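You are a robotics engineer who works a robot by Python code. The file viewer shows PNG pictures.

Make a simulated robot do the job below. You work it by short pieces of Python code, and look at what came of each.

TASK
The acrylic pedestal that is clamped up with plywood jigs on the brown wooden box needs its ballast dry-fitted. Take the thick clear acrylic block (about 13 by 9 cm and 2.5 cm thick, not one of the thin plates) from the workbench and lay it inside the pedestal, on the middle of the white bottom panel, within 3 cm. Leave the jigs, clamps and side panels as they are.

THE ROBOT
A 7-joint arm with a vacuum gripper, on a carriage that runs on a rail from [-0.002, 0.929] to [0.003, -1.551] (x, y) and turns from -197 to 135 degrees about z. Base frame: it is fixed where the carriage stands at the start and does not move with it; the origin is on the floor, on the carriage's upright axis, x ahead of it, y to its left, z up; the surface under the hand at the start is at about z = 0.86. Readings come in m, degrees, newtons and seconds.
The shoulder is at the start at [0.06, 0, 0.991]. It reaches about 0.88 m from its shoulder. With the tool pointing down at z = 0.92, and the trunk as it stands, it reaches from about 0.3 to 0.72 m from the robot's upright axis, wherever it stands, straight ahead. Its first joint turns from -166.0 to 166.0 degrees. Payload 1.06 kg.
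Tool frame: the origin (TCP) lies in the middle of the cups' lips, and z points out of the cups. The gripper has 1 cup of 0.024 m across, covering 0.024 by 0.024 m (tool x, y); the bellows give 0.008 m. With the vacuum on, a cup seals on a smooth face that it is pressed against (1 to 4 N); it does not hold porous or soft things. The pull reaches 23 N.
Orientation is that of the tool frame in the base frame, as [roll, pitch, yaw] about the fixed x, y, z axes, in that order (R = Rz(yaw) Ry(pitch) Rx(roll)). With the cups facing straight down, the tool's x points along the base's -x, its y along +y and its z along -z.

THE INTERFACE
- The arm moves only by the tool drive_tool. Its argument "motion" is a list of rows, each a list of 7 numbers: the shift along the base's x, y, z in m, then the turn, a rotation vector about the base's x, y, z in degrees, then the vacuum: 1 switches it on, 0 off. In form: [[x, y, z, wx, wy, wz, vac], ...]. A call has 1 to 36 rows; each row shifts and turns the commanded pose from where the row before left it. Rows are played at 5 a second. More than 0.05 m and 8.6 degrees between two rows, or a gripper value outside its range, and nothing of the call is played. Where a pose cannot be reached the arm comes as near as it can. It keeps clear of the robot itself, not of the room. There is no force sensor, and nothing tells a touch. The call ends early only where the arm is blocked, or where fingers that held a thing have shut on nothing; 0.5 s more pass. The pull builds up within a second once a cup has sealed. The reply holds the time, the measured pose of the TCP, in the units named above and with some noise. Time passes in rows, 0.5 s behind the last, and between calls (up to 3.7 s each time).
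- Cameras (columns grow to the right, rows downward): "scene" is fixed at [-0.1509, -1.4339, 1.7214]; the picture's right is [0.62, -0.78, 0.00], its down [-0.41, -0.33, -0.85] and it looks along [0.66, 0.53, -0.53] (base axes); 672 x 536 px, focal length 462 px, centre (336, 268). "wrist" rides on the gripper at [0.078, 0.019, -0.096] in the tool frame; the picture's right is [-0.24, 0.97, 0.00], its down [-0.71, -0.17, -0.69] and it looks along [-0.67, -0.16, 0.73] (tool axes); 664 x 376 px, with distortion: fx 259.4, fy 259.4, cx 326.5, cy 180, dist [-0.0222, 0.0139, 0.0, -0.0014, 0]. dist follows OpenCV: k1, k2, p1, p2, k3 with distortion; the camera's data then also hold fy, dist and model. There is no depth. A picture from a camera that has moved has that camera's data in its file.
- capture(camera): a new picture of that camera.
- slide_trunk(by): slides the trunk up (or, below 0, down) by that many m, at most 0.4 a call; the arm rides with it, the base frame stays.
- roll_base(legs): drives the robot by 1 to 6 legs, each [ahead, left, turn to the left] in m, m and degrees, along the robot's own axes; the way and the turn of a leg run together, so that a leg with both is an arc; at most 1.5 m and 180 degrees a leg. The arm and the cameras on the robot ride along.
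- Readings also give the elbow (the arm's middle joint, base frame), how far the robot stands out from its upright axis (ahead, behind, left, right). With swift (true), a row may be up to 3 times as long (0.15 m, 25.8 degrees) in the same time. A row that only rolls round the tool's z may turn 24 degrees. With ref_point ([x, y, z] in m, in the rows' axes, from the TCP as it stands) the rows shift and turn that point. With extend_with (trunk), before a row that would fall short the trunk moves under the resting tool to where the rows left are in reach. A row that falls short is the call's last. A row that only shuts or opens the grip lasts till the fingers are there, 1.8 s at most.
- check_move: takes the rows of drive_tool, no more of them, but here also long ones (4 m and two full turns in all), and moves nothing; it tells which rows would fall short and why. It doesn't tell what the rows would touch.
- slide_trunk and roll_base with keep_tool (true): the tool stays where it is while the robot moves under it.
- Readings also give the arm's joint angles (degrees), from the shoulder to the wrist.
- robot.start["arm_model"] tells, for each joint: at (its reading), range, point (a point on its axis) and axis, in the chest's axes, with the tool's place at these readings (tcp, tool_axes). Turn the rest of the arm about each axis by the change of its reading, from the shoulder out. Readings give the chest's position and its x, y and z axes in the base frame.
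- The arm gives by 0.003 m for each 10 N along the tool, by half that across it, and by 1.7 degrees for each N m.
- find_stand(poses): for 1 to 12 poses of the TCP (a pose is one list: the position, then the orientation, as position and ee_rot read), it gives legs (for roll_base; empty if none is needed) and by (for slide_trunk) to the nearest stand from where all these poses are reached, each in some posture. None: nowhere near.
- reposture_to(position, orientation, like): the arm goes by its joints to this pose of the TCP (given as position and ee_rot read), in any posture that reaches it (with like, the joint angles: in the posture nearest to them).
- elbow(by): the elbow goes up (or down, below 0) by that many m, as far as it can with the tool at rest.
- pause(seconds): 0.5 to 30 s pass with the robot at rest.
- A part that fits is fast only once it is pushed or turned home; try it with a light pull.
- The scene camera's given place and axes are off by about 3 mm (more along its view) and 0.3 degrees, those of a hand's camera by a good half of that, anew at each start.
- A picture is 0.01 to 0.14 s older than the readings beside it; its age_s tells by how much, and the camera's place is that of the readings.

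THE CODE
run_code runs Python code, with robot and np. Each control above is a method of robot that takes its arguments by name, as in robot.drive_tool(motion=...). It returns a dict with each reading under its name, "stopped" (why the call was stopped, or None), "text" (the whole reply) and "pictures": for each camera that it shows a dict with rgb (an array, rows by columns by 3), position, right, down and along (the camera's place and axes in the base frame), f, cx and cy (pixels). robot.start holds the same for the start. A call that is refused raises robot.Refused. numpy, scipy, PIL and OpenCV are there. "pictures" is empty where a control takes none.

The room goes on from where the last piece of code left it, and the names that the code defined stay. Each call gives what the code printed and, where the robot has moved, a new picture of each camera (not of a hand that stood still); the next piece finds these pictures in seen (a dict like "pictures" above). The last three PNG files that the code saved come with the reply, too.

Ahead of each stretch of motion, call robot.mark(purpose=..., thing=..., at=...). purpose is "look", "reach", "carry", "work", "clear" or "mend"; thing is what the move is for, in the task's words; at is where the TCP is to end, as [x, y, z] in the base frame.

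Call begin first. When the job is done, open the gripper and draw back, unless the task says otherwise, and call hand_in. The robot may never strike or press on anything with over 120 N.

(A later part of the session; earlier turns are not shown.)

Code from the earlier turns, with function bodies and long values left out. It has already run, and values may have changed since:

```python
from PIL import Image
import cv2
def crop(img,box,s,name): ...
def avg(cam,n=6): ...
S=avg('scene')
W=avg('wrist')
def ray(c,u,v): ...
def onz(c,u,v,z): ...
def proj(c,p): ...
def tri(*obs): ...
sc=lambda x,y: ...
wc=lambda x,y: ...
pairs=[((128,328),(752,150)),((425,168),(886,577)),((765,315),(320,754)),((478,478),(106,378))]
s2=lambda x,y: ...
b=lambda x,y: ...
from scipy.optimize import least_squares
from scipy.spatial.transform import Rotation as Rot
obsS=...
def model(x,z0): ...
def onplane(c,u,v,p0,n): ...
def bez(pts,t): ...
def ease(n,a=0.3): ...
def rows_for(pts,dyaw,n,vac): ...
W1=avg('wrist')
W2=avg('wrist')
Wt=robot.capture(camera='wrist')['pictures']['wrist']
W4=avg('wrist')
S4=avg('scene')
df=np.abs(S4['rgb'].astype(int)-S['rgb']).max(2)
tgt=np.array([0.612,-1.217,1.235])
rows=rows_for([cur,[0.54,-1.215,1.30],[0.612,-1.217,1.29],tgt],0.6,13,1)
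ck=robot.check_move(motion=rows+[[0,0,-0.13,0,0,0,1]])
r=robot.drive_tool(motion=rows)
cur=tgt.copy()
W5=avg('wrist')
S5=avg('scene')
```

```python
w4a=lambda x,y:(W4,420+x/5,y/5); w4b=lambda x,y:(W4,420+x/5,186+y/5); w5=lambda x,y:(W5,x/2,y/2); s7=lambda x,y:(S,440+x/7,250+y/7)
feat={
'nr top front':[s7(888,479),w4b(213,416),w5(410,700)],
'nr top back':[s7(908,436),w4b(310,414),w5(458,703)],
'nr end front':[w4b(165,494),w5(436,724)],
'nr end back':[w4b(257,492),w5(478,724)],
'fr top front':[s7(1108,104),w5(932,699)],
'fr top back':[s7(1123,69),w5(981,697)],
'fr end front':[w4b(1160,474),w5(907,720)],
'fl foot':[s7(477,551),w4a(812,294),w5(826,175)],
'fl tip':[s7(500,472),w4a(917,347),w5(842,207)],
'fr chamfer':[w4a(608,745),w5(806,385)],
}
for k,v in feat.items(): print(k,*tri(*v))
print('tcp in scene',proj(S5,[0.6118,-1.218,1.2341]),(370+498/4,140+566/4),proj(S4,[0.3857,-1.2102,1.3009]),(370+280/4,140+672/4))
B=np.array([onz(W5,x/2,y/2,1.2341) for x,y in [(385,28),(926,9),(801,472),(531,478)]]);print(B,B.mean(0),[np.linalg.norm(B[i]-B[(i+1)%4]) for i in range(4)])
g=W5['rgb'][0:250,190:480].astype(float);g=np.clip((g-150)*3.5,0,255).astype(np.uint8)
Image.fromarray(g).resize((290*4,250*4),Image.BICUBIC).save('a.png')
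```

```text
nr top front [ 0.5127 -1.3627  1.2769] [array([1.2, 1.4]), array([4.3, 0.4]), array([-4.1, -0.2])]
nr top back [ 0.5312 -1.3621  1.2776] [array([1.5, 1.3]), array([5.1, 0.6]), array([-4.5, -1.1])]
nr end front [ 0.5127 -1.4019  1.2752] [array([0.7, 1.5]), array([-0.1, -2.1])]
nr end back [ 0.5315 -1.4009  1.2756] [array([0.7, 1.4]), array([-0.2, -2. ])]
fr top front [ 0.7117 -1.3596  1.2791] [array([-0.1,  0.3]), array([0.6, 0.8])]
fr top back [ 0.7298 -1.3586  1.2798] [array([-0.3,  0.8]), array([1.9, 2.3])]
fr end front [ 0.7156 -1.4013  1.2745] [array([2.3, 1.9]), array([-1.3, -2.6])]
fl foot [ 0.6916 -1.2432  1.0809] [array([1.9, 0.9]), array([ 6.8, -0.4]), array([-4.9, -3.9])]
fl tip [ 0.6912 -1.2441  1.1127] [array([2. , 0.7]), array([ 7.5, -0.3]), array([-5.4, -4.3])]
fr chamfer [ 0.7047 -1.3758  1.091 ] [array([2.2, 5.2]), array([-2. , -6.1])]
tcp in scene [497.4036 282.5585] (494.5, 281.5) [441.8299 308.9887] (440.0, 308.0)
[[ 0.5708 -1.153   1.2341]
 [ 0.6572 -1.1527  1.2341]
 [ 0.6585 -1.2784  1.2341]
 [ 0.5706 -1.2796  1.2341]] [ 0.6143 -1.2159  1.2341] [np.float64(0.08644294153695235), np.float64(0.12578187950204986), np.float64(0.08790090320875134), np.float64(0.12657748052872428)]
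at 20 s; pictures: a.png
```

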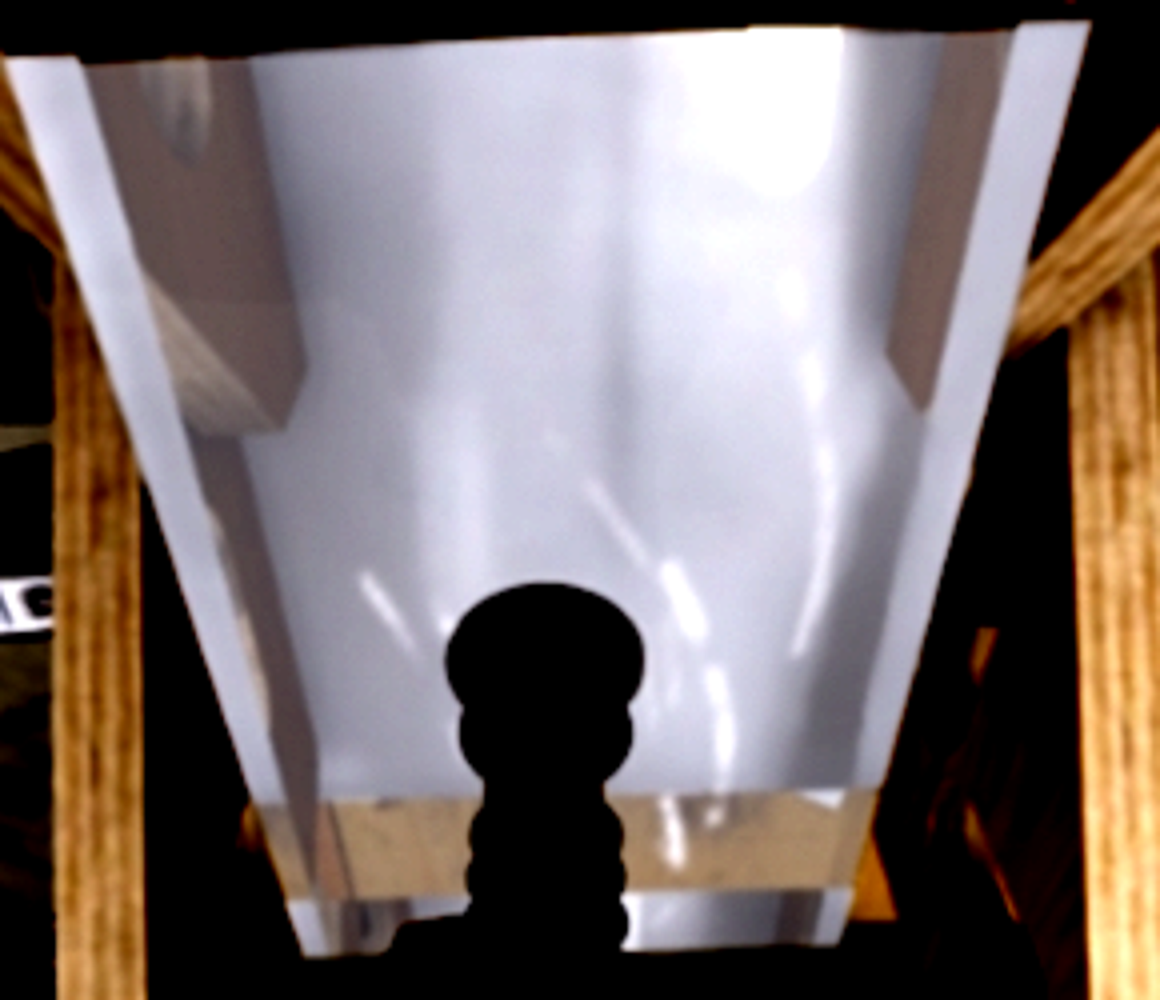

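```python
def adj(c,d):
    A=np.array([c['right'],c['down'],c['along']]).T
    A2=A@Rot.from_rotvec(np.radians(d[3:6])).as_matrix()
    o=dict(c);o['position']=c['position']+A@(d[:3]/1000);o['right'],o['down'],o['along']=A2.T;return o
def projr(c,p,t=0.025,n=1.49):
    p=np.array(p);q=p.copy()
    for i in range(6):
        v=q-c['position'];th=np.arctan2(np.hypot(v[0],v[1]),-v[2]);t2=np.arcsin(np.sin(th)/n)
        q=p+[0,0,t*(1-np.tan(t2)/np.tan(th))]
    return proj(c,q)
g5=lambda x,y:('W5r',190+x/4,y/4)
A4=lambda x,y:('W4',420+x/5,y/5);B4=lambda x,y:('W4',420+x/5,186+y/5);V5=lambda x,y:('W5',x/2,y/2);S7=lambda x,y:('S',440+x/7,250+y/7)
F={
'nr top front':[S7(888,479),B4(213,416),V5(410,700)],
'nr top back':[S7(908,436),B4(310,414),V5(458,703)],
'nr end front':[B4(165,494),V5(436,724)],
'nr end back':[B4(257,492),V5(478,724)],
'fr top front':[S7(1108,104),V5(932,699)],
'fr top back':[S7(1123,69),V5(981,697)],
'fr end front':[B4(1160,474),V5(907,720)],
'fl foot':[S7(477,551),A4(812,294),g5(886,352)],
'fl tip':[S7(500,472),A4(917,347),g5(922,417)],
}
for i,(s,w) in enumerate(pairs): F['blk%d'%i]=[('S',*sc(*s)),('W',*wc(*w))]
cams={'S':S,'W':W,'W4':W4,'W5':W5,'W5r':W5}
keys=list(F);X0=np.array([tri(*[(cams[c],u,v) for c,u,v in F[k]])[0] for k in keys])
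tcps=[([0.6118,-1.218,1.2341],(494.5,281.5)),([0.3857,-1.2102,1.3009],(440,308)),([0.4552,-0.0324,1.1647],(624/6,90+606/6))]
def res(x,show=False):
    cs={'S':adj(S,x[:6]),'W':adj(W,x[6:12]+x[12:18]),'W4':adj(W4,x[6:12]+x[18:24]),'W5':adj(W5,x[6:12]+x[24:30])}
    R=[x[:6]/[3,3,5,.3,.3,.3],x[6:12]/[2,2,3,.2,.2,.2],x[12:30]/np.tile([.5,.5,.5,.08,.08,.08],3)]
    X=x[32:].reshape(-1,3)
    cs['S']['f']=S['f']*(1+x[30]/100)
    for k in('W','W4','W5'): cs[k]['f']=cs[k]['fy']=259.4*(1+x[31]/100)
    R.append(x[30:32]/0.5)
    for k,p in zip(keys,X):
        e=[(projr(cs['W5'],p) if c=='W5r' else proj(cs[c],p))-[u,v] for c,u,v in F[k]]
        if show: print(k,p,np.round(e,1).tolist())
        R+= [a/0.6 for a in e]
    for p,uv in tcps: R.append((proj(cs['S'],p)-uv)/0.7)
    R.append((proj(cs['W'],[0.4552,-0.0324,1.1647])-[326.3,164.5])/1.5)
    if show: print(R[-4:]);return cs
    return np.concatenate(R)
sol=least_squares(res,np.r_[np.zeros(32),X0.ravel()],x_scale=np.r_[np.ones(32),np.ones(X0.size)*.001]);cs=res(sol.x,True);print(sol.x[:12],sol.x[30:32])
Sc=cs['S']
for z0 in (1.055,1.065,1.075):
    rr=least_squares(lambda x:np.concatenate([proj(Sc,model(x,z0)[k])-v for k,v in obsS.items()]),[.65,-1.2,0,.4,.22,.3]);print(z0,rr.x)
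    zt=z0+.012;print('   nr foot',onz(Sc,345+832/8,290+620/8,zt),'nl',onz(Sc,345+838/8,290+545/8,zt))
B=np.array([onz(cs['W5'],x/2,y/2,1.2341) for x,y in [(385,28),(926,9),(801,472),(531,478)]]);print(B,B.mean(0))
for z in (1.075,1.08):
    print('nl foot inner',least_squares(lambda p:projr(cs['W5'],[*p,z])-g5(310,365)[1:],[.55,-1.24]).x)
```

```text
nr top front [ 0.5127 -1.3656  1.2778] [[-0.1, 0.1], [-0.1, -0.2], [0.1, 0.3]]
nr top back [ 0.5315 -1.3653  1.2785] [[0.4, 0.0], [0.4, 0.2], [-0.3, -0.4]]
nr end front [ 0.5129 -1.3978  1.2788] [[0.0, 0.1], [-0.0, -0.1]]
nr end back [ 0.5316 -1.3967  1.2793] [[-0.0, -0.1], [0.0, 0.1]]
fr top front [ 0.7145 -1.3655  1.2795] [[0.2, -0.5], [-0.1, -0.1]]
fr top back [ 0.733  -1.3647  1.2794] [[-0.1, 0.4], [0.1, 0.1]]
fr end front [ 0.7148 -1.3972  1.2794] [[0.1, 0.4], [-0.1, -0.3]]
fl foot [ 0.6956 -1.2434  1.0771] [[-0.3, 0.1], [-0.0, 0.0], [0.1, 0.1]]
fl tip [ 0.6961 -1.2446  1.1087] [[-0.0, 0.0], [0.0, -0.1], [0.0, 0.1]]
blk0 [ 0.5038 -0.0383  0.881 ] [[0.2, -0.2], [0.0, -0.1]]
blk1 [ 0.5927 -0.0311  0.883 ] [[-0.1, 0.2], [0.0, 0.1]]
blk2 [ 0.6055 -0.1599  0.8825] [[0.2, -0.3], [-0.0, -0.2]]
blk3 [ 0.5155 -0.1685  0.8814] [[-0.0, 0.0], [0.0, 0.0]]
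[array([0.3368, 0.1328]), array([-0.6318, -0.2463]), array([-0.332 ,  0.3413]), array([-0.1751,  0.4215])]
[-0.2352  0.5482 -3.612  -0.0386  0.2085  0.0953 -0.6361  0.1009 -3.5717
  0.0565  0.2419  0.244 ] [-0.167  -0.3731]
1.055 [ 0.636  -1.216   0.0039  0.3887  0.2506  0.3086]
   nr foot [ 0.5178 -1.193   1.067 ] nl [ 0.5434 -1.1819  1.067 ]
1.065 [ 0.6242 -1.2192  0.0039  0.3828  0.2468  0.304 ]
   nr foot [ 0.5076 -1.1967  1.077 ] nl [ 0.5327 -1.1858  1.077 ]
1.075 [ 0.6124 -1.2225  0.0039  0.377   0.2431  0.2993]
   nr foot [ 0.4973 -1.2004  1.087 ] nl [ 0.5221 -1.1897  1.087 ]
[[ 0.5695 -1.1506  1.2341]
 [ 0.6581 -1.1504  1.2341]
 [ 0.6593 -1.2795  1.2341]
 [ 0.5692 -1.2799  1.2341]] [ 0.614  -1.2151  1.2341]
nl foot inner [ 0.5525 -1.2437]
nl foot inner [ 0.5538 -1.2415]
at 20 s; pictures: none, as the robot has not moved
```

```python
tgt=np.array([0.6215,-1.221,1.102])
robot.mark(purpose="carry",thing="thick clear acrylic block",at=tgt.tolist())
dz=np.array([6,14,20,22,21,17,12,8,5,4,2.5,1.5]);dz=dz/dz.sum()*(tgt[2]-cur[2])
w=np.array([.15,.3,.3,.18,.07]+[0]*7)
rows=[[float(w[i]*(tgt[0]-cur[0])),float(w[i]*(tgt[1]-cur[1])),float(dz[i]),0,0,0,1] for i in range(12)]
r=robot.drive_tool(motion=rows);print(r['text']);cur=tgt.copy()
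W6=avg('wrist');S6=avg('scene')
crop(W6['rgb'],(0,0,664,376),2,'a.png')
crop(S6['rgb'],(370,180,660,460),4,'b.png')
Image.fromarray(np.hstack([w_['rgb'][135:215,290:365] for w_ in (W1,W2,W5,W6)])).resize((1500,400),Image.BICUBIC).save('c.png')
```

```text
time_s: 22.9
position: [0.6205, -1.2202, 1.1021]
ee_rot: [-179.9, -0.1, 102.0]
joint angles: [17.9, 39.5, 14.4, 76.6, -10.0, 65.2, 74.9]
elbow: [0.2909, -1.1966, 1.414]
joints allow a turn about the tool's z of: [130.0, -270.0]
trunk travel left (down, up): [-0.588, 0.002]
robot x, y, heading: [0.004, -1.1289, -0.8]
stands out: [0.662, 0.223, 2.27, 0.633]
chest position: [0.0036, -1.1291, 1.1806]
chest axes: [[0.9999, -0.0125, -0.0001], [0.0125, 0.9999, 0.0], [0.0001, 0.0, 1.0]]
at 23 s; pictures: scene, wrist, a.png, b.png, c.png
```

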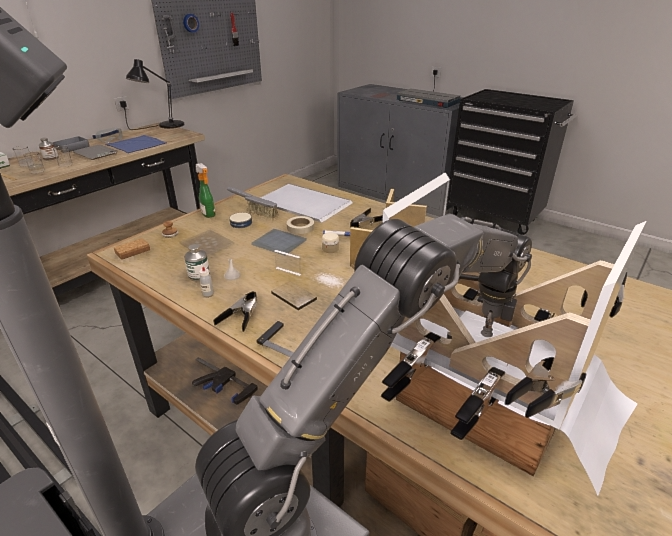

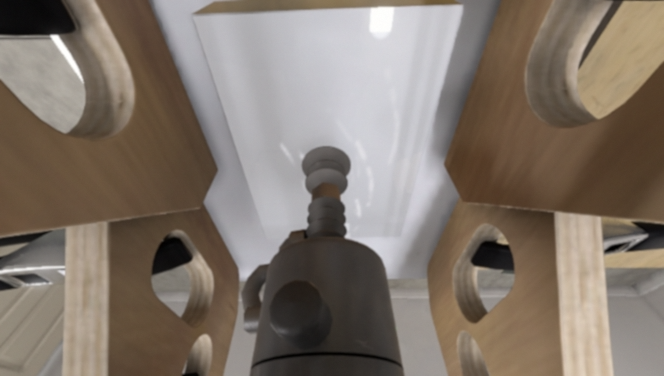

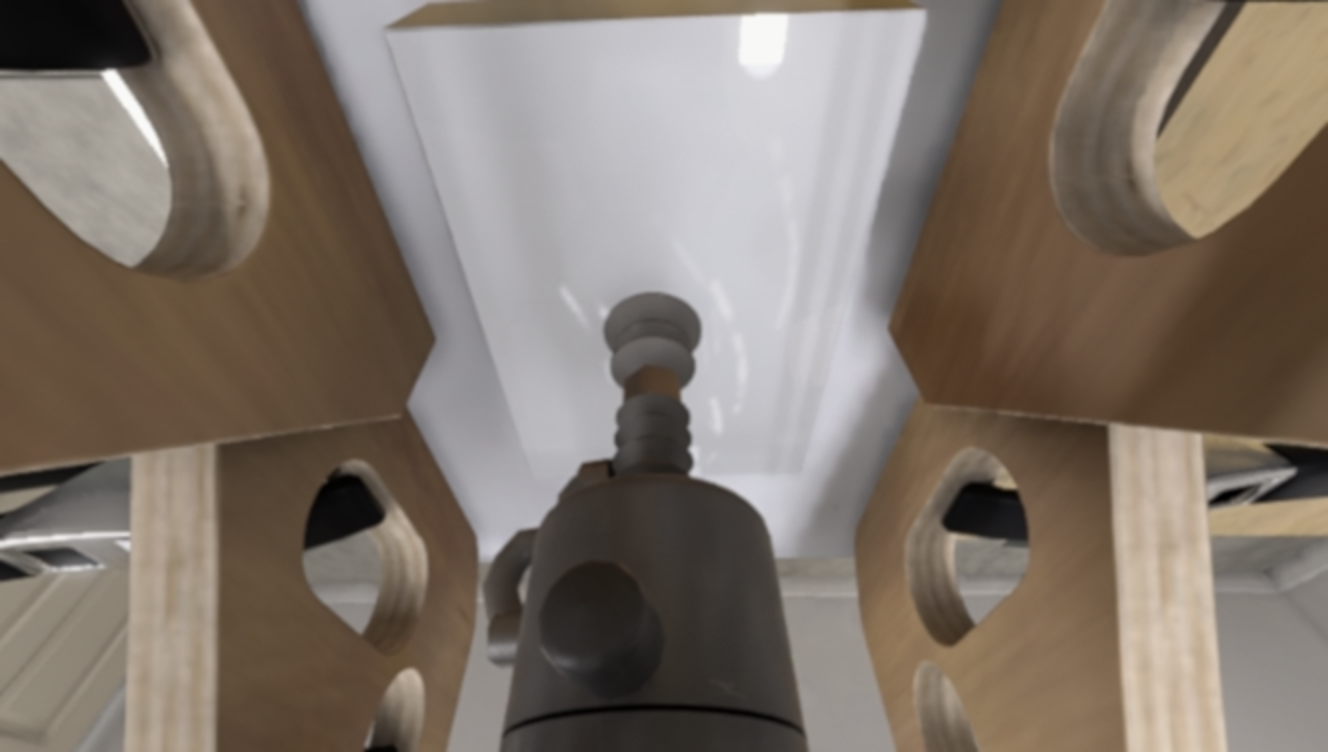

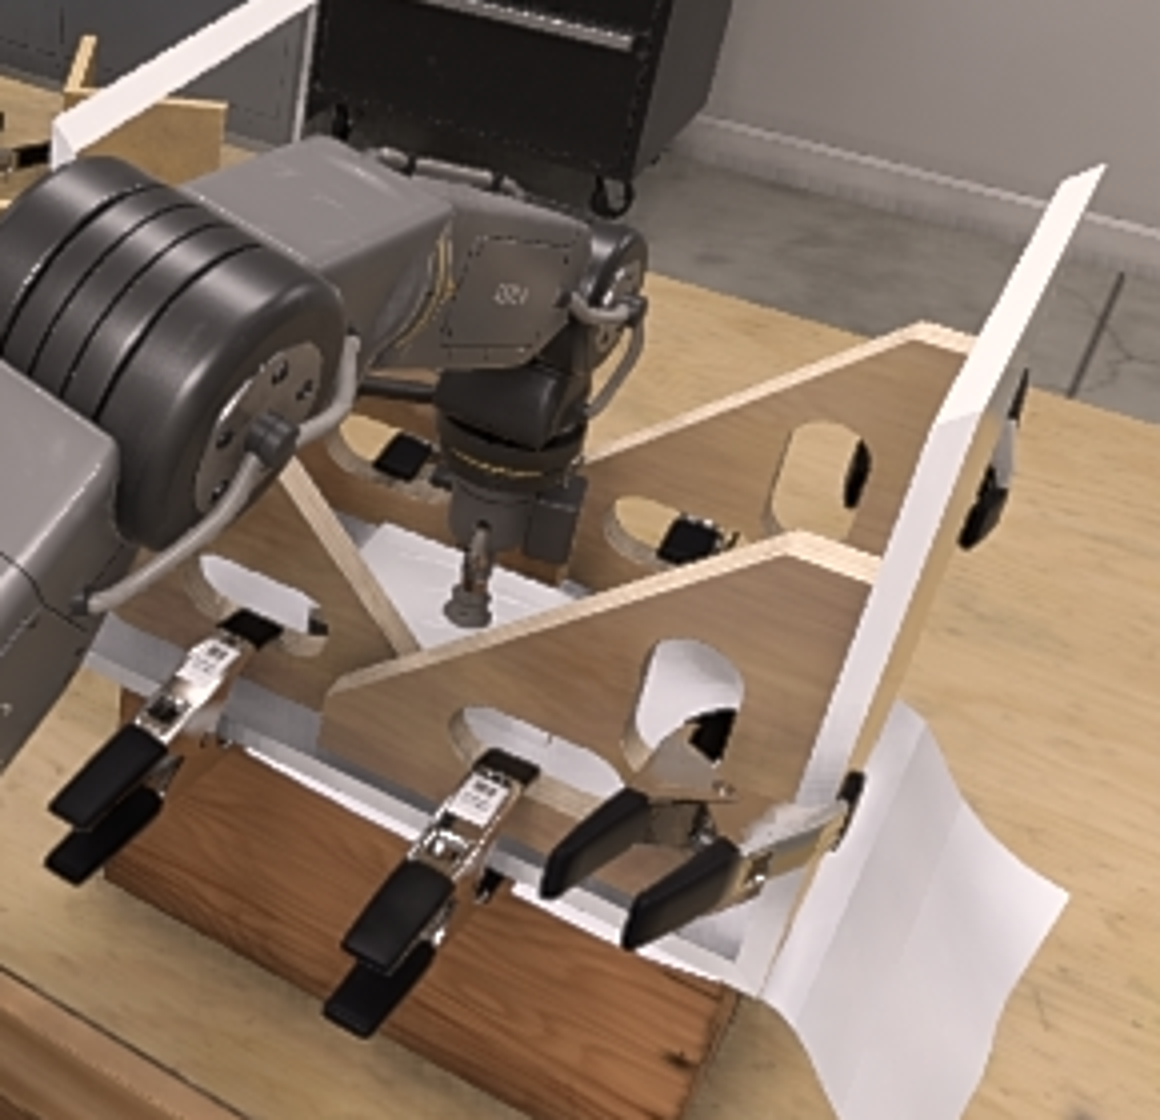

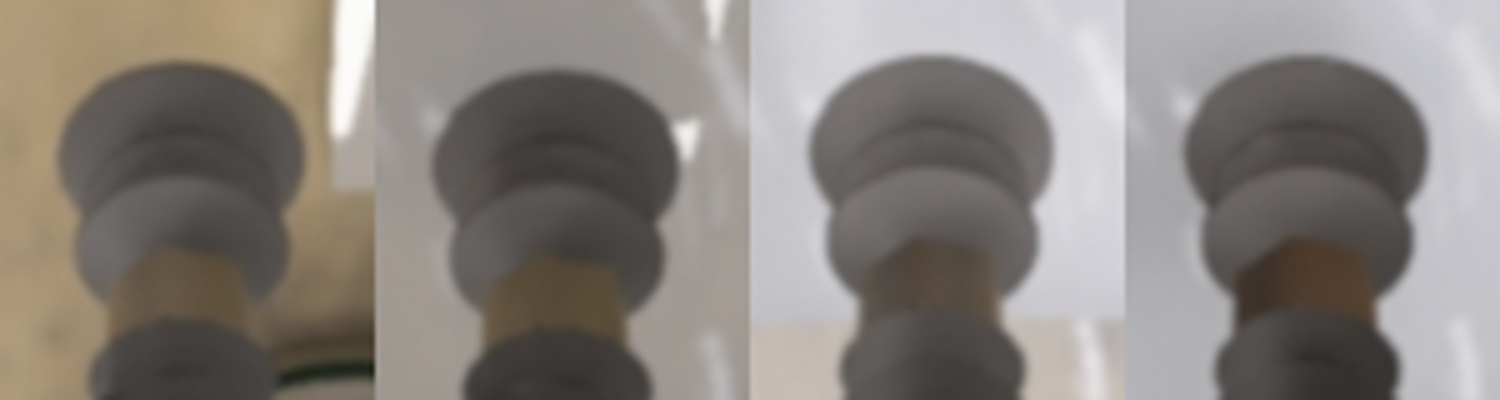

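```python
W6c=adj(W6,sol.x[6:12]);W6c['f']=W6c['fy']=cs['W5']['f']
print(tri((W6c,888/2,329/2),(Sc,*S7(477,551)[1:]),(cs['W4'],*A4(812,294)[1:])))
print(tri((W6c,924/2,402/2),(Sc,*S7(500,472)[1:]),(cs['W4'],*A4(917,347)[1:])))
for z in (1.07,1.074,1.078):
    a=onz(W6c,436/2,340/2,z);b_=onz(W6c,888/2,329/2,z);c1=onz(W6c,428/2,4/2,z);print(z,a,b_,b_[0]-a[0],c1)
print(np.array([onz(W6c,x/2,y/2,1.1021) for x,y in [(385,28),(926,9),(801,472),(531,478)]]))
print(W6['position'],W5['position'],W2['position'],W1['position'])
print(np.mean([robot.capture(camera='wrist').get('position',[0,0,0]) for i in range(5)],0))
```

```text
(array([ 0.6939, -1.2438,  1.079 ]), [array([ 0.3, -0.9]), array([-0.2, -0.1]), array([-0.5,  0.9])])
(array([ 0.6941, -1.2446,  1.1099]), [array([1.6, 0.6]), array([-0.3,  0. ]), array([-0.9,  0.4])])
1.07 [ 0.5475 -1.2519  1.07  ] [ 0.6991 -1.2521  1.07  ] 0.15161440150452532 [ 0.5756 -1.1581  1.07  ]
1.074 [ 0.5498 -1.2485  1.074 ] [ 0.6968 -1.2487  1.074 ] 0.14701568157958844 [ 0.5771 -1.1576  1.074 ]
1.078 [ 0.5521 -1.2451  1.078 ] [ 0.6945 -1.2453  1.078 ] 0.14241696165465156 [ 0.5785 -1.157   1.078 ]
[[ 0.5791 -1.1568  1.1021]
 [ 0.668  -1.1568  1.1021]
 [ 0.6689 -1.2865  1.1021]
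 [ 0.5784 -1.2865  1.1021]]
[ 0.624  -1.1426  1.1992] [ 0.6147 -1.1364  1.3313] [0.6071 0.002  0.9791] [ 0.5454 -0.0194  1.032 ]
[0. 0. 0.]
at 23 s; pictures: none, as the robot has not moved
```

```python
robot.mark(purpose="carry",thing="thick clear acrylic block",at=[0.6215,-1.221,1.098])
r=robot.drive_tool(motion=[[0,0,-0.0022,0,0,0,1],[0,0,-0.0018,0,0,0,1]]);print(r['text']);cur[2]-=0.004
W7=avg('wrist')
Image.fromarray(np.hstack([w_['rgb'][135:215,290:365] for w_ in (W1,W2,W6,W7)])).resize((1500,400),Image.BICUBIC).save('c.png')
for w_ in (W1,W2,W5,W6,W7):
    g=w_['rgb'][140:156,323:330].astype(float).mean((1,2));dg=np.maximum(-np.diff(g),0)**2;print(141+(dg*np.arange(len(dg))).sum()/dg.sum())
```

```text
time_s: 23.5
position: [0.6203, -1.2228, 1.1025]
ee_rot: [-180.0, -0.1, 102.0]
joint angles: [17.9, 39.6, 14.4, 76.5, -10.0, 65.1, 74.8]
elbow: [0.2914, -1.1968, 1.4131]
joints allow a turn about the tool's z of: [130.0, -270.0]
trunk travel left (down, up): [-0.588, 0.002]
robot x, y, heading: [0.004, -1.1289, -0.8]
stands out: [0.662, 0.223, 2.27, 0.633]
chest position: [0.0032, -1.1291, 1.1807]
chest axes: [[0.9999, -0.0124, 0.0002], [0.0124, 0.9999, 0.0], [-0.0002, 0.0, 1.0]]
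147.39009331115892
149.13600143651888
146.19964818098902
146.2070502507153
146.36683232548253
at 24 s; pictures: scene, wrist, c.png
```

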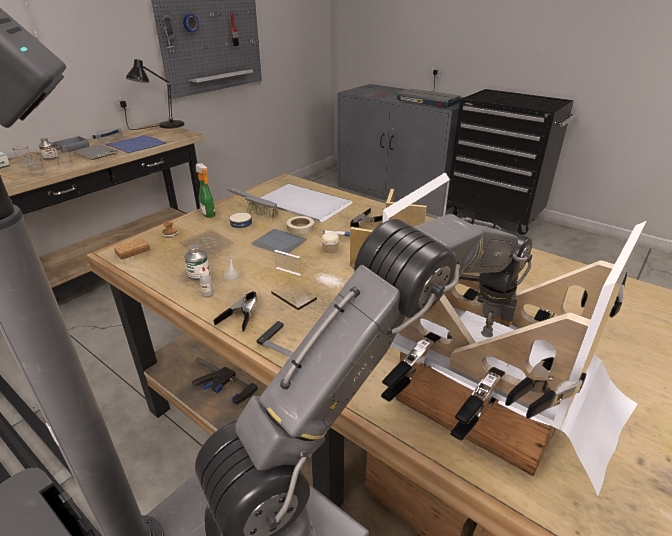

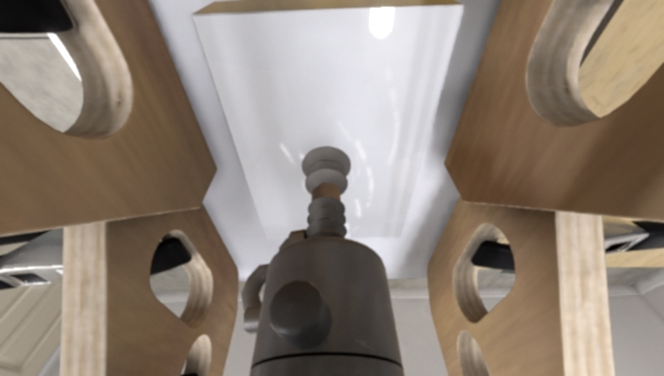

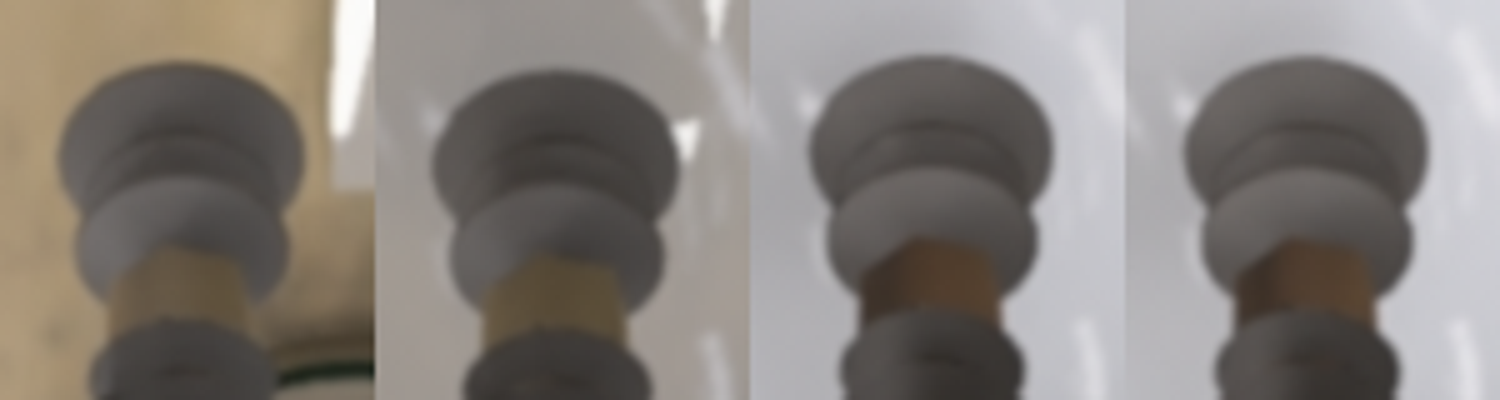

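```python
W8=avg('wrist');S8=avg('scene')
for w_ in (seen['wrist'],W8):
    g=w_['rgb'][140:156,323:330].astype(float).mean((1,2));dg=np.maximum(-np.diff(g),0)**2;print(141+(dg*np.arange(len(dg))).sum()/dg.sum())
print(W6['position'],W7['position'],W8['position']);print(robot.capture(camera='wrist')['text'])
def gray(w): return cv2.cvtColor(w['rgb'],cv2.COLOR_RGB2GRAY)
pts=np.float32([[218,170],[444,164.5],[462,201],[203,206],[109,222],[554,212],[193,14],[462,5],[74,32],[283,150],[367,180],[56,36]])
for w_ in (W7,W8):
    p2,st,_=cv2.calcOpticalFlowPyrLK(gray(W6),gray(w_),pts,None,winSize=(15,15));print(np.round(p2-pts,2).tolist())
for p in ([0.6945,-1.2445,1.078],[0.6945,-1.2445,1.11],onplane(W6c,554,212,[0.714,0,0],[1,0,0])):
    print(proj(W6c,np.array(p)+[0,0,.001])-proj(W6c,p))
Image.fromarray(np.clip(128+4*(gray(W8).astype(int)-gray(W6)),0,255).astype(np.uint8)).resize((1328,752)).save('a.png')
Image.fromarray(np.clip(128+4*(gray(S8).astype(int)-gray(S6)),0,255).astype(np.uint8)).resize((1344,1072)).save('b.png')
```

```text
146.37736786043297
146.37334329297738
[ 0.624  -1.1426  1.1992] [ 0.6236 -1.1416  1.198 ] [ 0.6236 -1.1416  1.198 ]
taken
[[-0.9900000095367432, -0.5600000023841858], [0.3400000035762787, -0.8299999833106995], [0.8500000238418579, -0.8899999856948853], [-1.1399999856948853, -0.20999999344348907], [-1.9600000381469727, -0.4000000059604645], [0.8700000047683716, -1.1299999952316284], [0.5099999904632568, -0.07999999821186066], [0.6800000071525574, -0.10999999940395355], [-2.6600000858306885, -2.509999990463257], [-0.5400000214576721, -0.20000000298023224], [0.07000000029802322, 3.440000057220459], [-3.0999999046325684, -2.200000047683716]]
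[[-0.800000011920929, -0.5299999713897705], [0.1599999964237213, -0.7200000286102295], [0.550000011920929, -0.8299999833106995], [-1.0, -0.2800000011920929], [-2.140000104904175, -0.3199999928474426], [1.0099999904632568, -1.0399999618530273], [-0.009999999776482582, 0.07999999821186066], [0.46000000834465027, 0.03999999910593033], [-2.5199999809265137, -2.380000114440918], [-0.1899999976158142, 0.09000000357627869], [0.07999999821186066, 1.059999942779541], [-3.059999942779541, -2.119999885559082]]
[0.542  1.0246]
[0.7369 1.4004]
[1.6135 1.9162]
at 24 s; pictures: a.png, b.png
```

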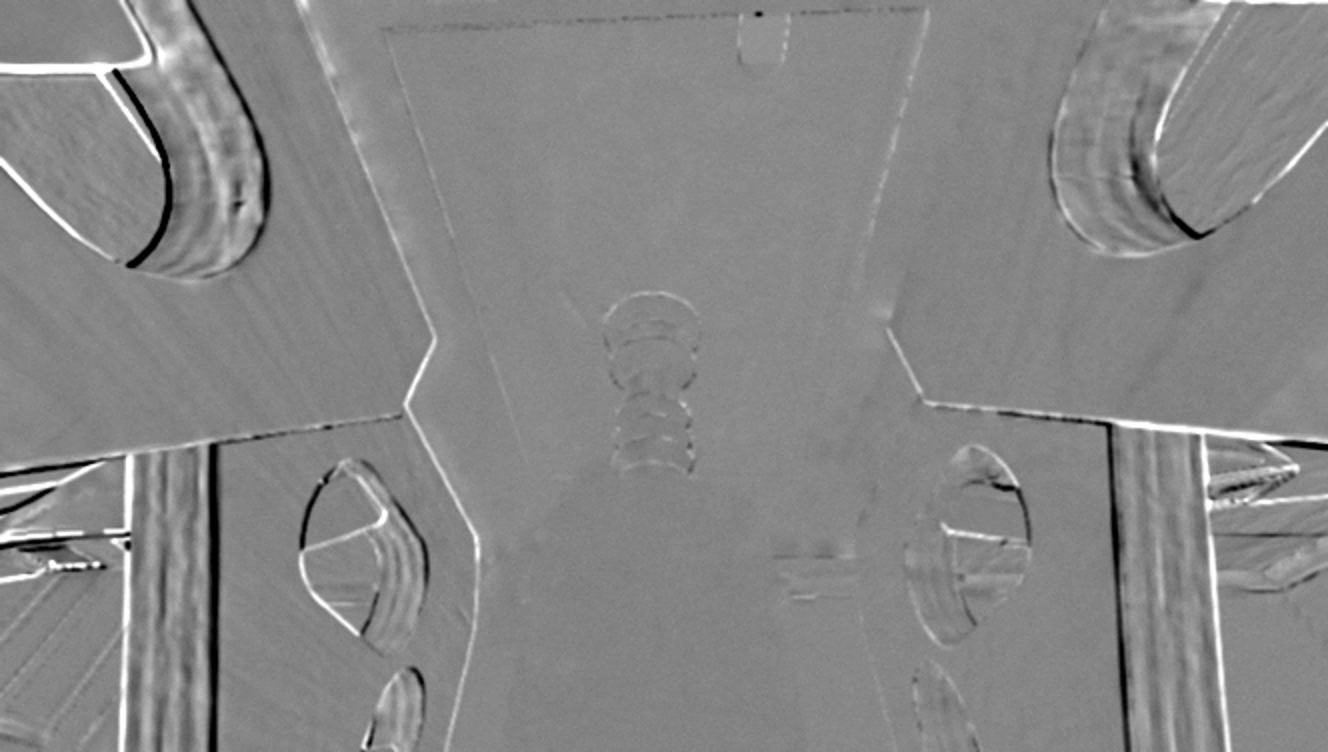

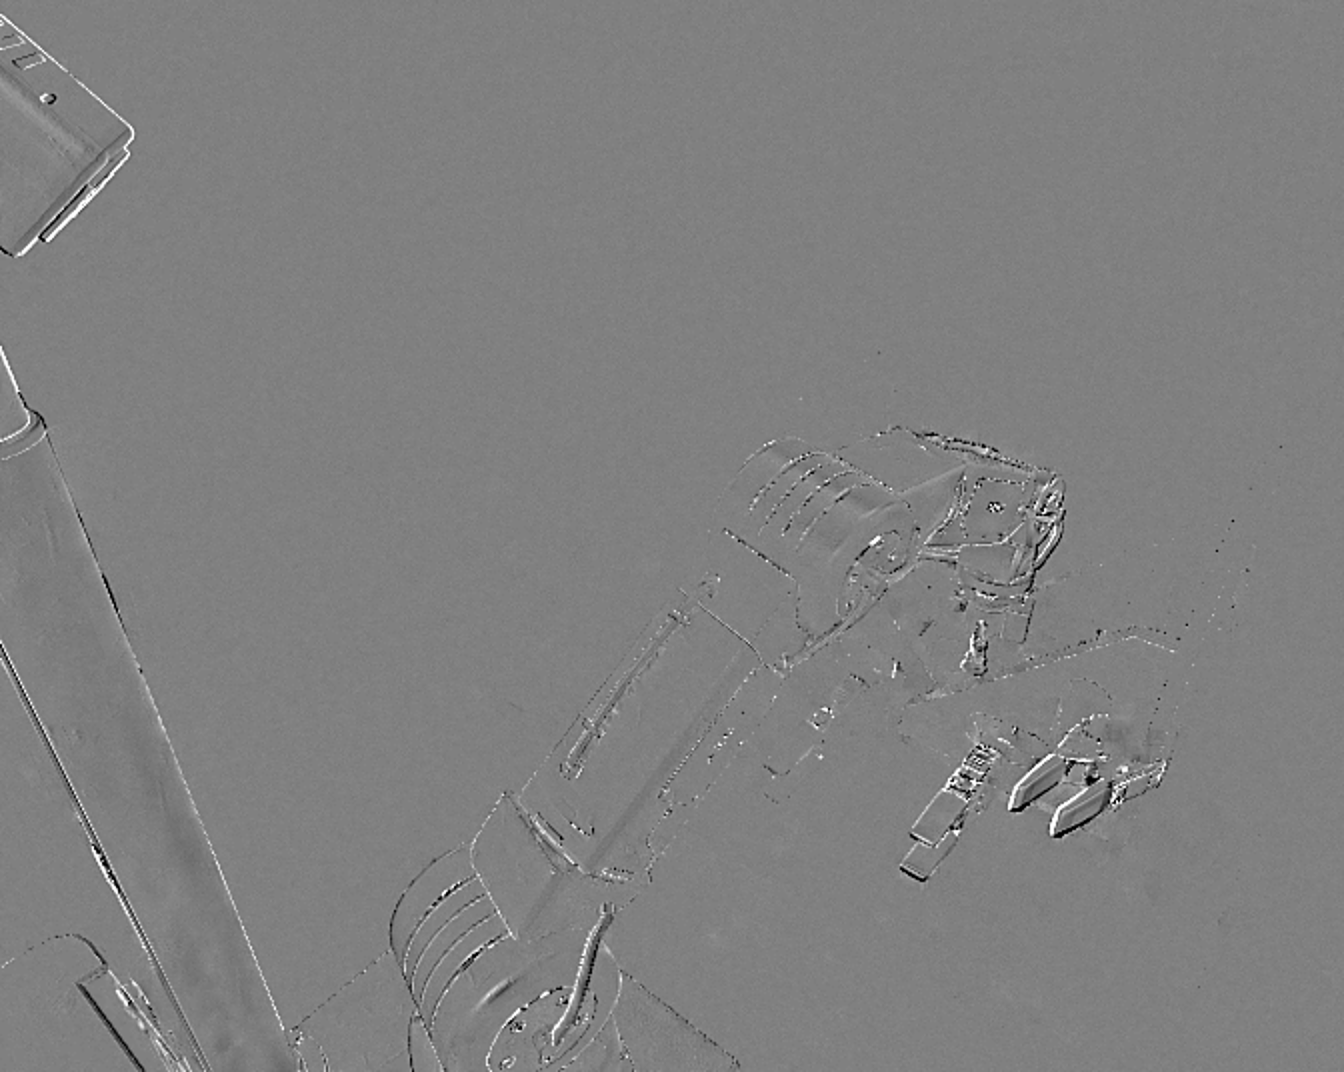

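```python
pts=np.float32([[507,403],[527,416],[460,438],[458,418],[581,375],[490,373],[385,380],[388,400],[567,316],[452,353],[646,222],[600,262],[447,174],[560,429]])
for nm,s_ in (('S4',S4),('S5',S5),('S6',S6),('S8',S8)):
    p2,st,_=cv2.calcOpticalFlowPyrLK(gray(S),gray(s_),pts,None,winSize=(11,11),maxLevel=0);print(nm,[tuple(round(float(a),1) for a in q) for q in p2-pts])
Image.fromarray(np.hstack([s_['rgb'][330:450,440:600] for s_ in (S,S8)])).resize((1600,600),Image.BICUBIC).save('a.png')
crop(S8['rgb'],(420,200,580,370),6,'b.png')
```

```text
S4 [(0.0, 0.0), (-0.0, 0.0), (-0.1, 0.1), (-0.3, -0.0), (0.0, -0.0), (-0.0, 0.0), (-0.2, 0.0), (-0.1, 0.2), (0.0, -0.0), (0.8, -0.1), (-0.0, 0.0), (0.0, -0.0), (2.0, 24.2), (-0.1, -0.1)]
S5 [(0.0, 0.0), (-0.0, 0.0), (-0.2, 0.2), (-0.4, -0.1), (0.0, -0.0), (-0.1, 0.1), (-0.2, 0.0), (-0.1, 0.2), (0.1, 0.0), (10.6, -3.3), (-0.0, 0.0), (0.0, -0.0), (-0.2, 0.1), (-0.0, -0.1)]
S6 [(0.1, 0.1), (0.1, 0.0), (-0.2, 0.3), (-0.4, 0.0), (0.0, 0.0), (-0.2, 0.4), (-0.2, 0.0), (-0.1, 0.2), (0.1, 0.0), (11.6, -3.5), (-0.0, 0.0), (0.0, -0.0), (-0.0, 0.0), (-0.1, -0.1)]
S8 [(0.8, 0.6), (1.1, 0.5), (-0.4, 0.9), (-0.7, 0.7), (0.0, 0.0), (-0.2, 0.5), (-0.3, 0.1), (-0.1, 0.2), (0.1, 0.1), (11.6, -3.5), (-0.0, 0.0), (0.0, -0.0), (-0.0, 0.0), (-0.1, -0.1)]
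at 24 s; pictures: a.png, b.png
```

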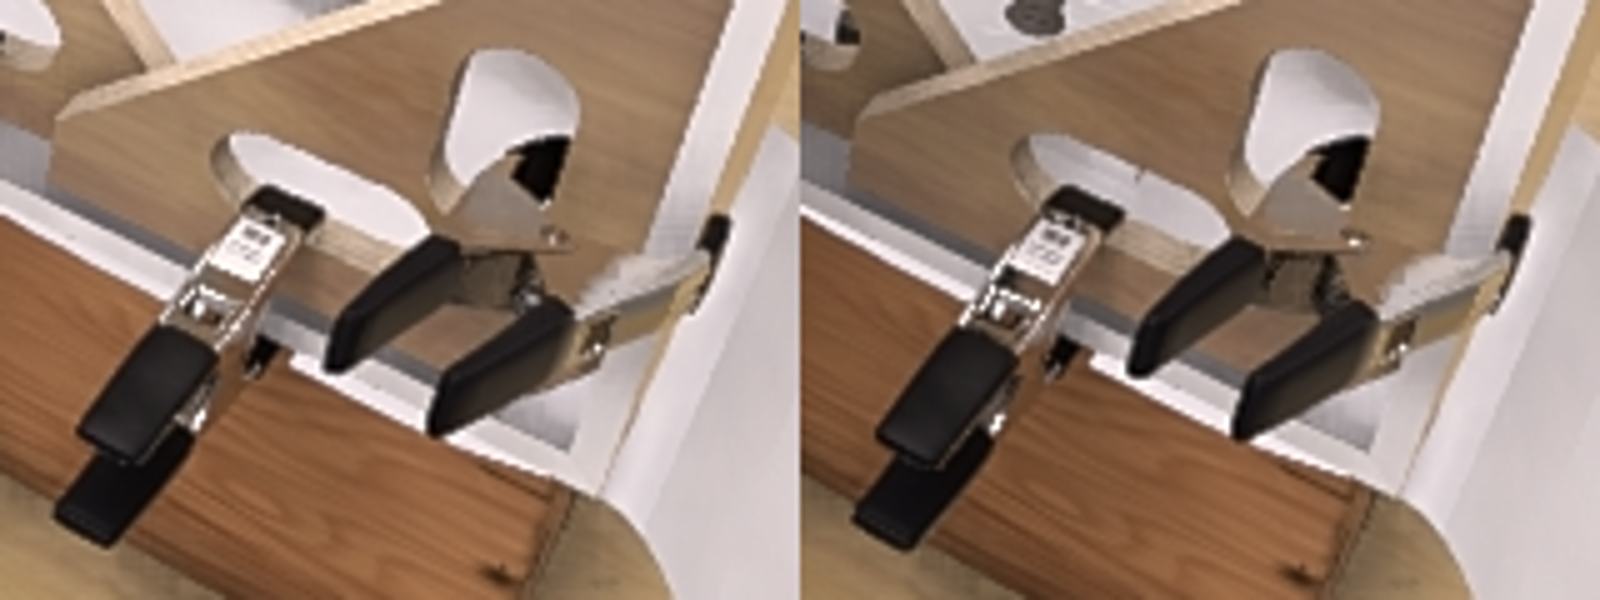

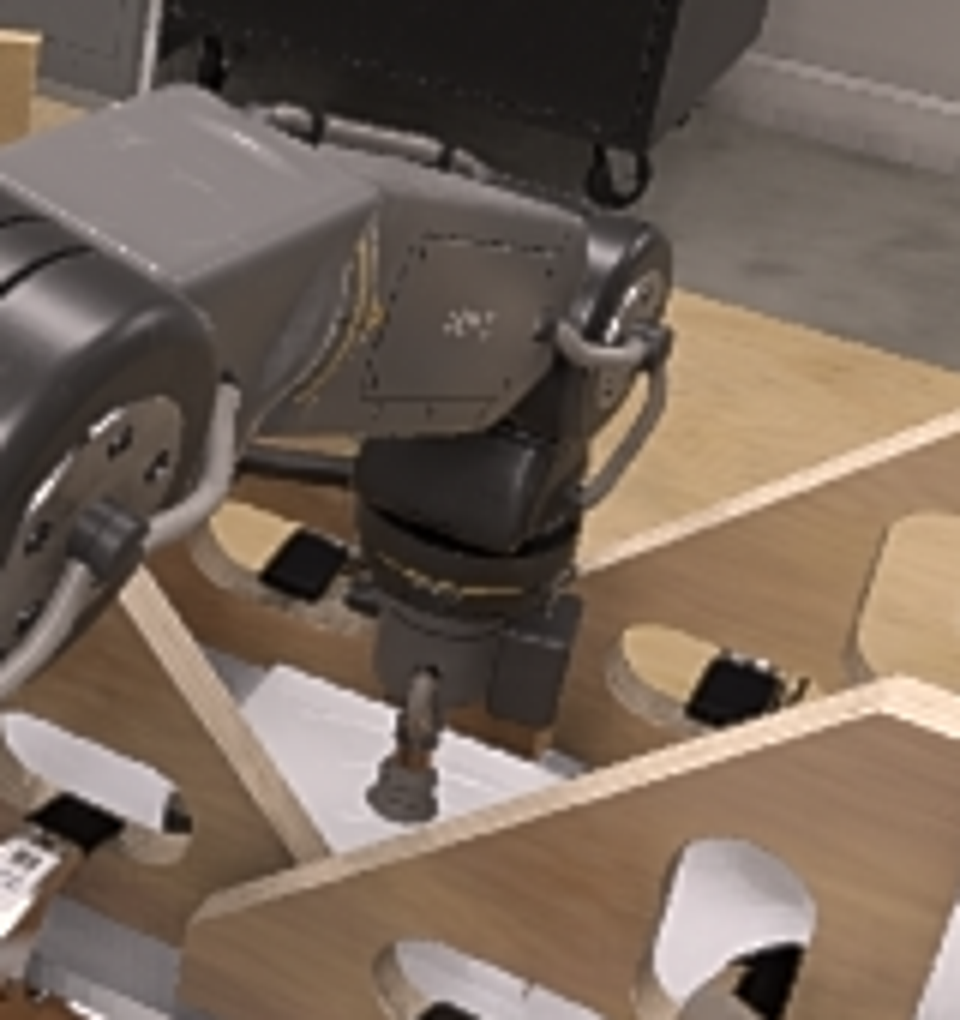

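```python
tgt=np.array([0.40,-1.215,1.32])
rows=rows_for([cur,[0.6215,-1.221,1.28],[0.60,-1.221,1.32],tgt],0,14,0)
ck=robot.check_move(motion=rows);print(ck['text']);print(cur+np.cumsum(np.array(rows)[:,:3],0))
assert 'every row is in reach' in ck['text']
robot.mark(purpose="clear",thing="thick clear acrylic block",at=tgt.tolist())
r=robot.drive_tool(motion=[[0,0,0,0,0,0,0]]);print(r['text'])
r=robot.drive_tool(motion=rows);print(r['text']);cur=tgt.copy()
W9=avg('wrist');S9=avg('scene')
crop(W9['rgb'],(420,0,664,190),5,'a.png')
crop(S9['rgb'],(420,280,560,400),8,'b.png')
crop(S9['rgb'],(320,150,672,510),3,'c.png')
```

```text
every row is in reach
[[ 0.6215 -1.221   1.1026]
 [ 0.6214 -1.221   1.1166]
 [ 0.621  -1.221   1.1397]
 [ 0.6194 -1.221   1.1722]
 [ 0.6148 -1.2209  1.2109]
 [ 0.6041 -1.2207  1.2483]
 [ 0.5826 -1.2202  1.2804]
 [ 0.5501 -1.2193  1.3014]
 [ 0.5127 -1.2183  1.3122]
 [ 0.4741 -1.2172  1.3174]
 [ 0.4417 -1.2162  1.3193]
 [ 0.4185 -1.2156  1.3199]
 [ 0.4046 -1.2151  1.32  ]
 [ 0.4    -1.215   1.32  ]]
time_s: 24.3
position: [0.6213, -1.223, 1.0988]
ee_rot: [179.9, 0.1, 102.0]
joint angles: [17.9, 39.7, 14.3, 76.8, -10.0, 64.7, 74.8]
elbow: [0.2914, -1.1968, 1.4131]
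joints allow a turn about the tool's z of: [130.0, -270.0]
trunk travel left (down, up): [-0.588, 0.002]
robot x, y, heading: [0.004, -1.1289, -0.8]
stands out: [0.662, 0.223, 2.27, 0.633]
chest position: [0.0033, -1.1291, 1.1805]
chest axes: [[0.9999, -0.0124, 0.0001], [0.0124, 0.9999, 0.0], [-0.0001, 0.0, 1.0]]
time_s: 27.5
position: [0.3998, -1.2154, 1.3203]
ee_rot: [179.9, 0.0, 102.0]
joint angles: [25.0, -6.7, 10.3, 102.0, 1.3, 84.6, 62.4]
elbow: [0.062, -1.1248, 1.516]
joints allow a turn about the tool's z of: [110.0, -230.0]
trunk travel left (down, up): [-0.588, 0.002]
robot x, y, heading: [0.004, -1.1289, -0.8]
stands out: [0.445, 0.223, 2.27, 0.633]
chest position: [0.0035, -1.1291, 1.1805]
chest axes: [[0.9999, -0.0124, 0.0], [0.0124, 0.9999, 0.0], [0.0, 0.0, 1.0]]
at 28 s; pictures: scene, wrist, a.png, b.png, c.png
```

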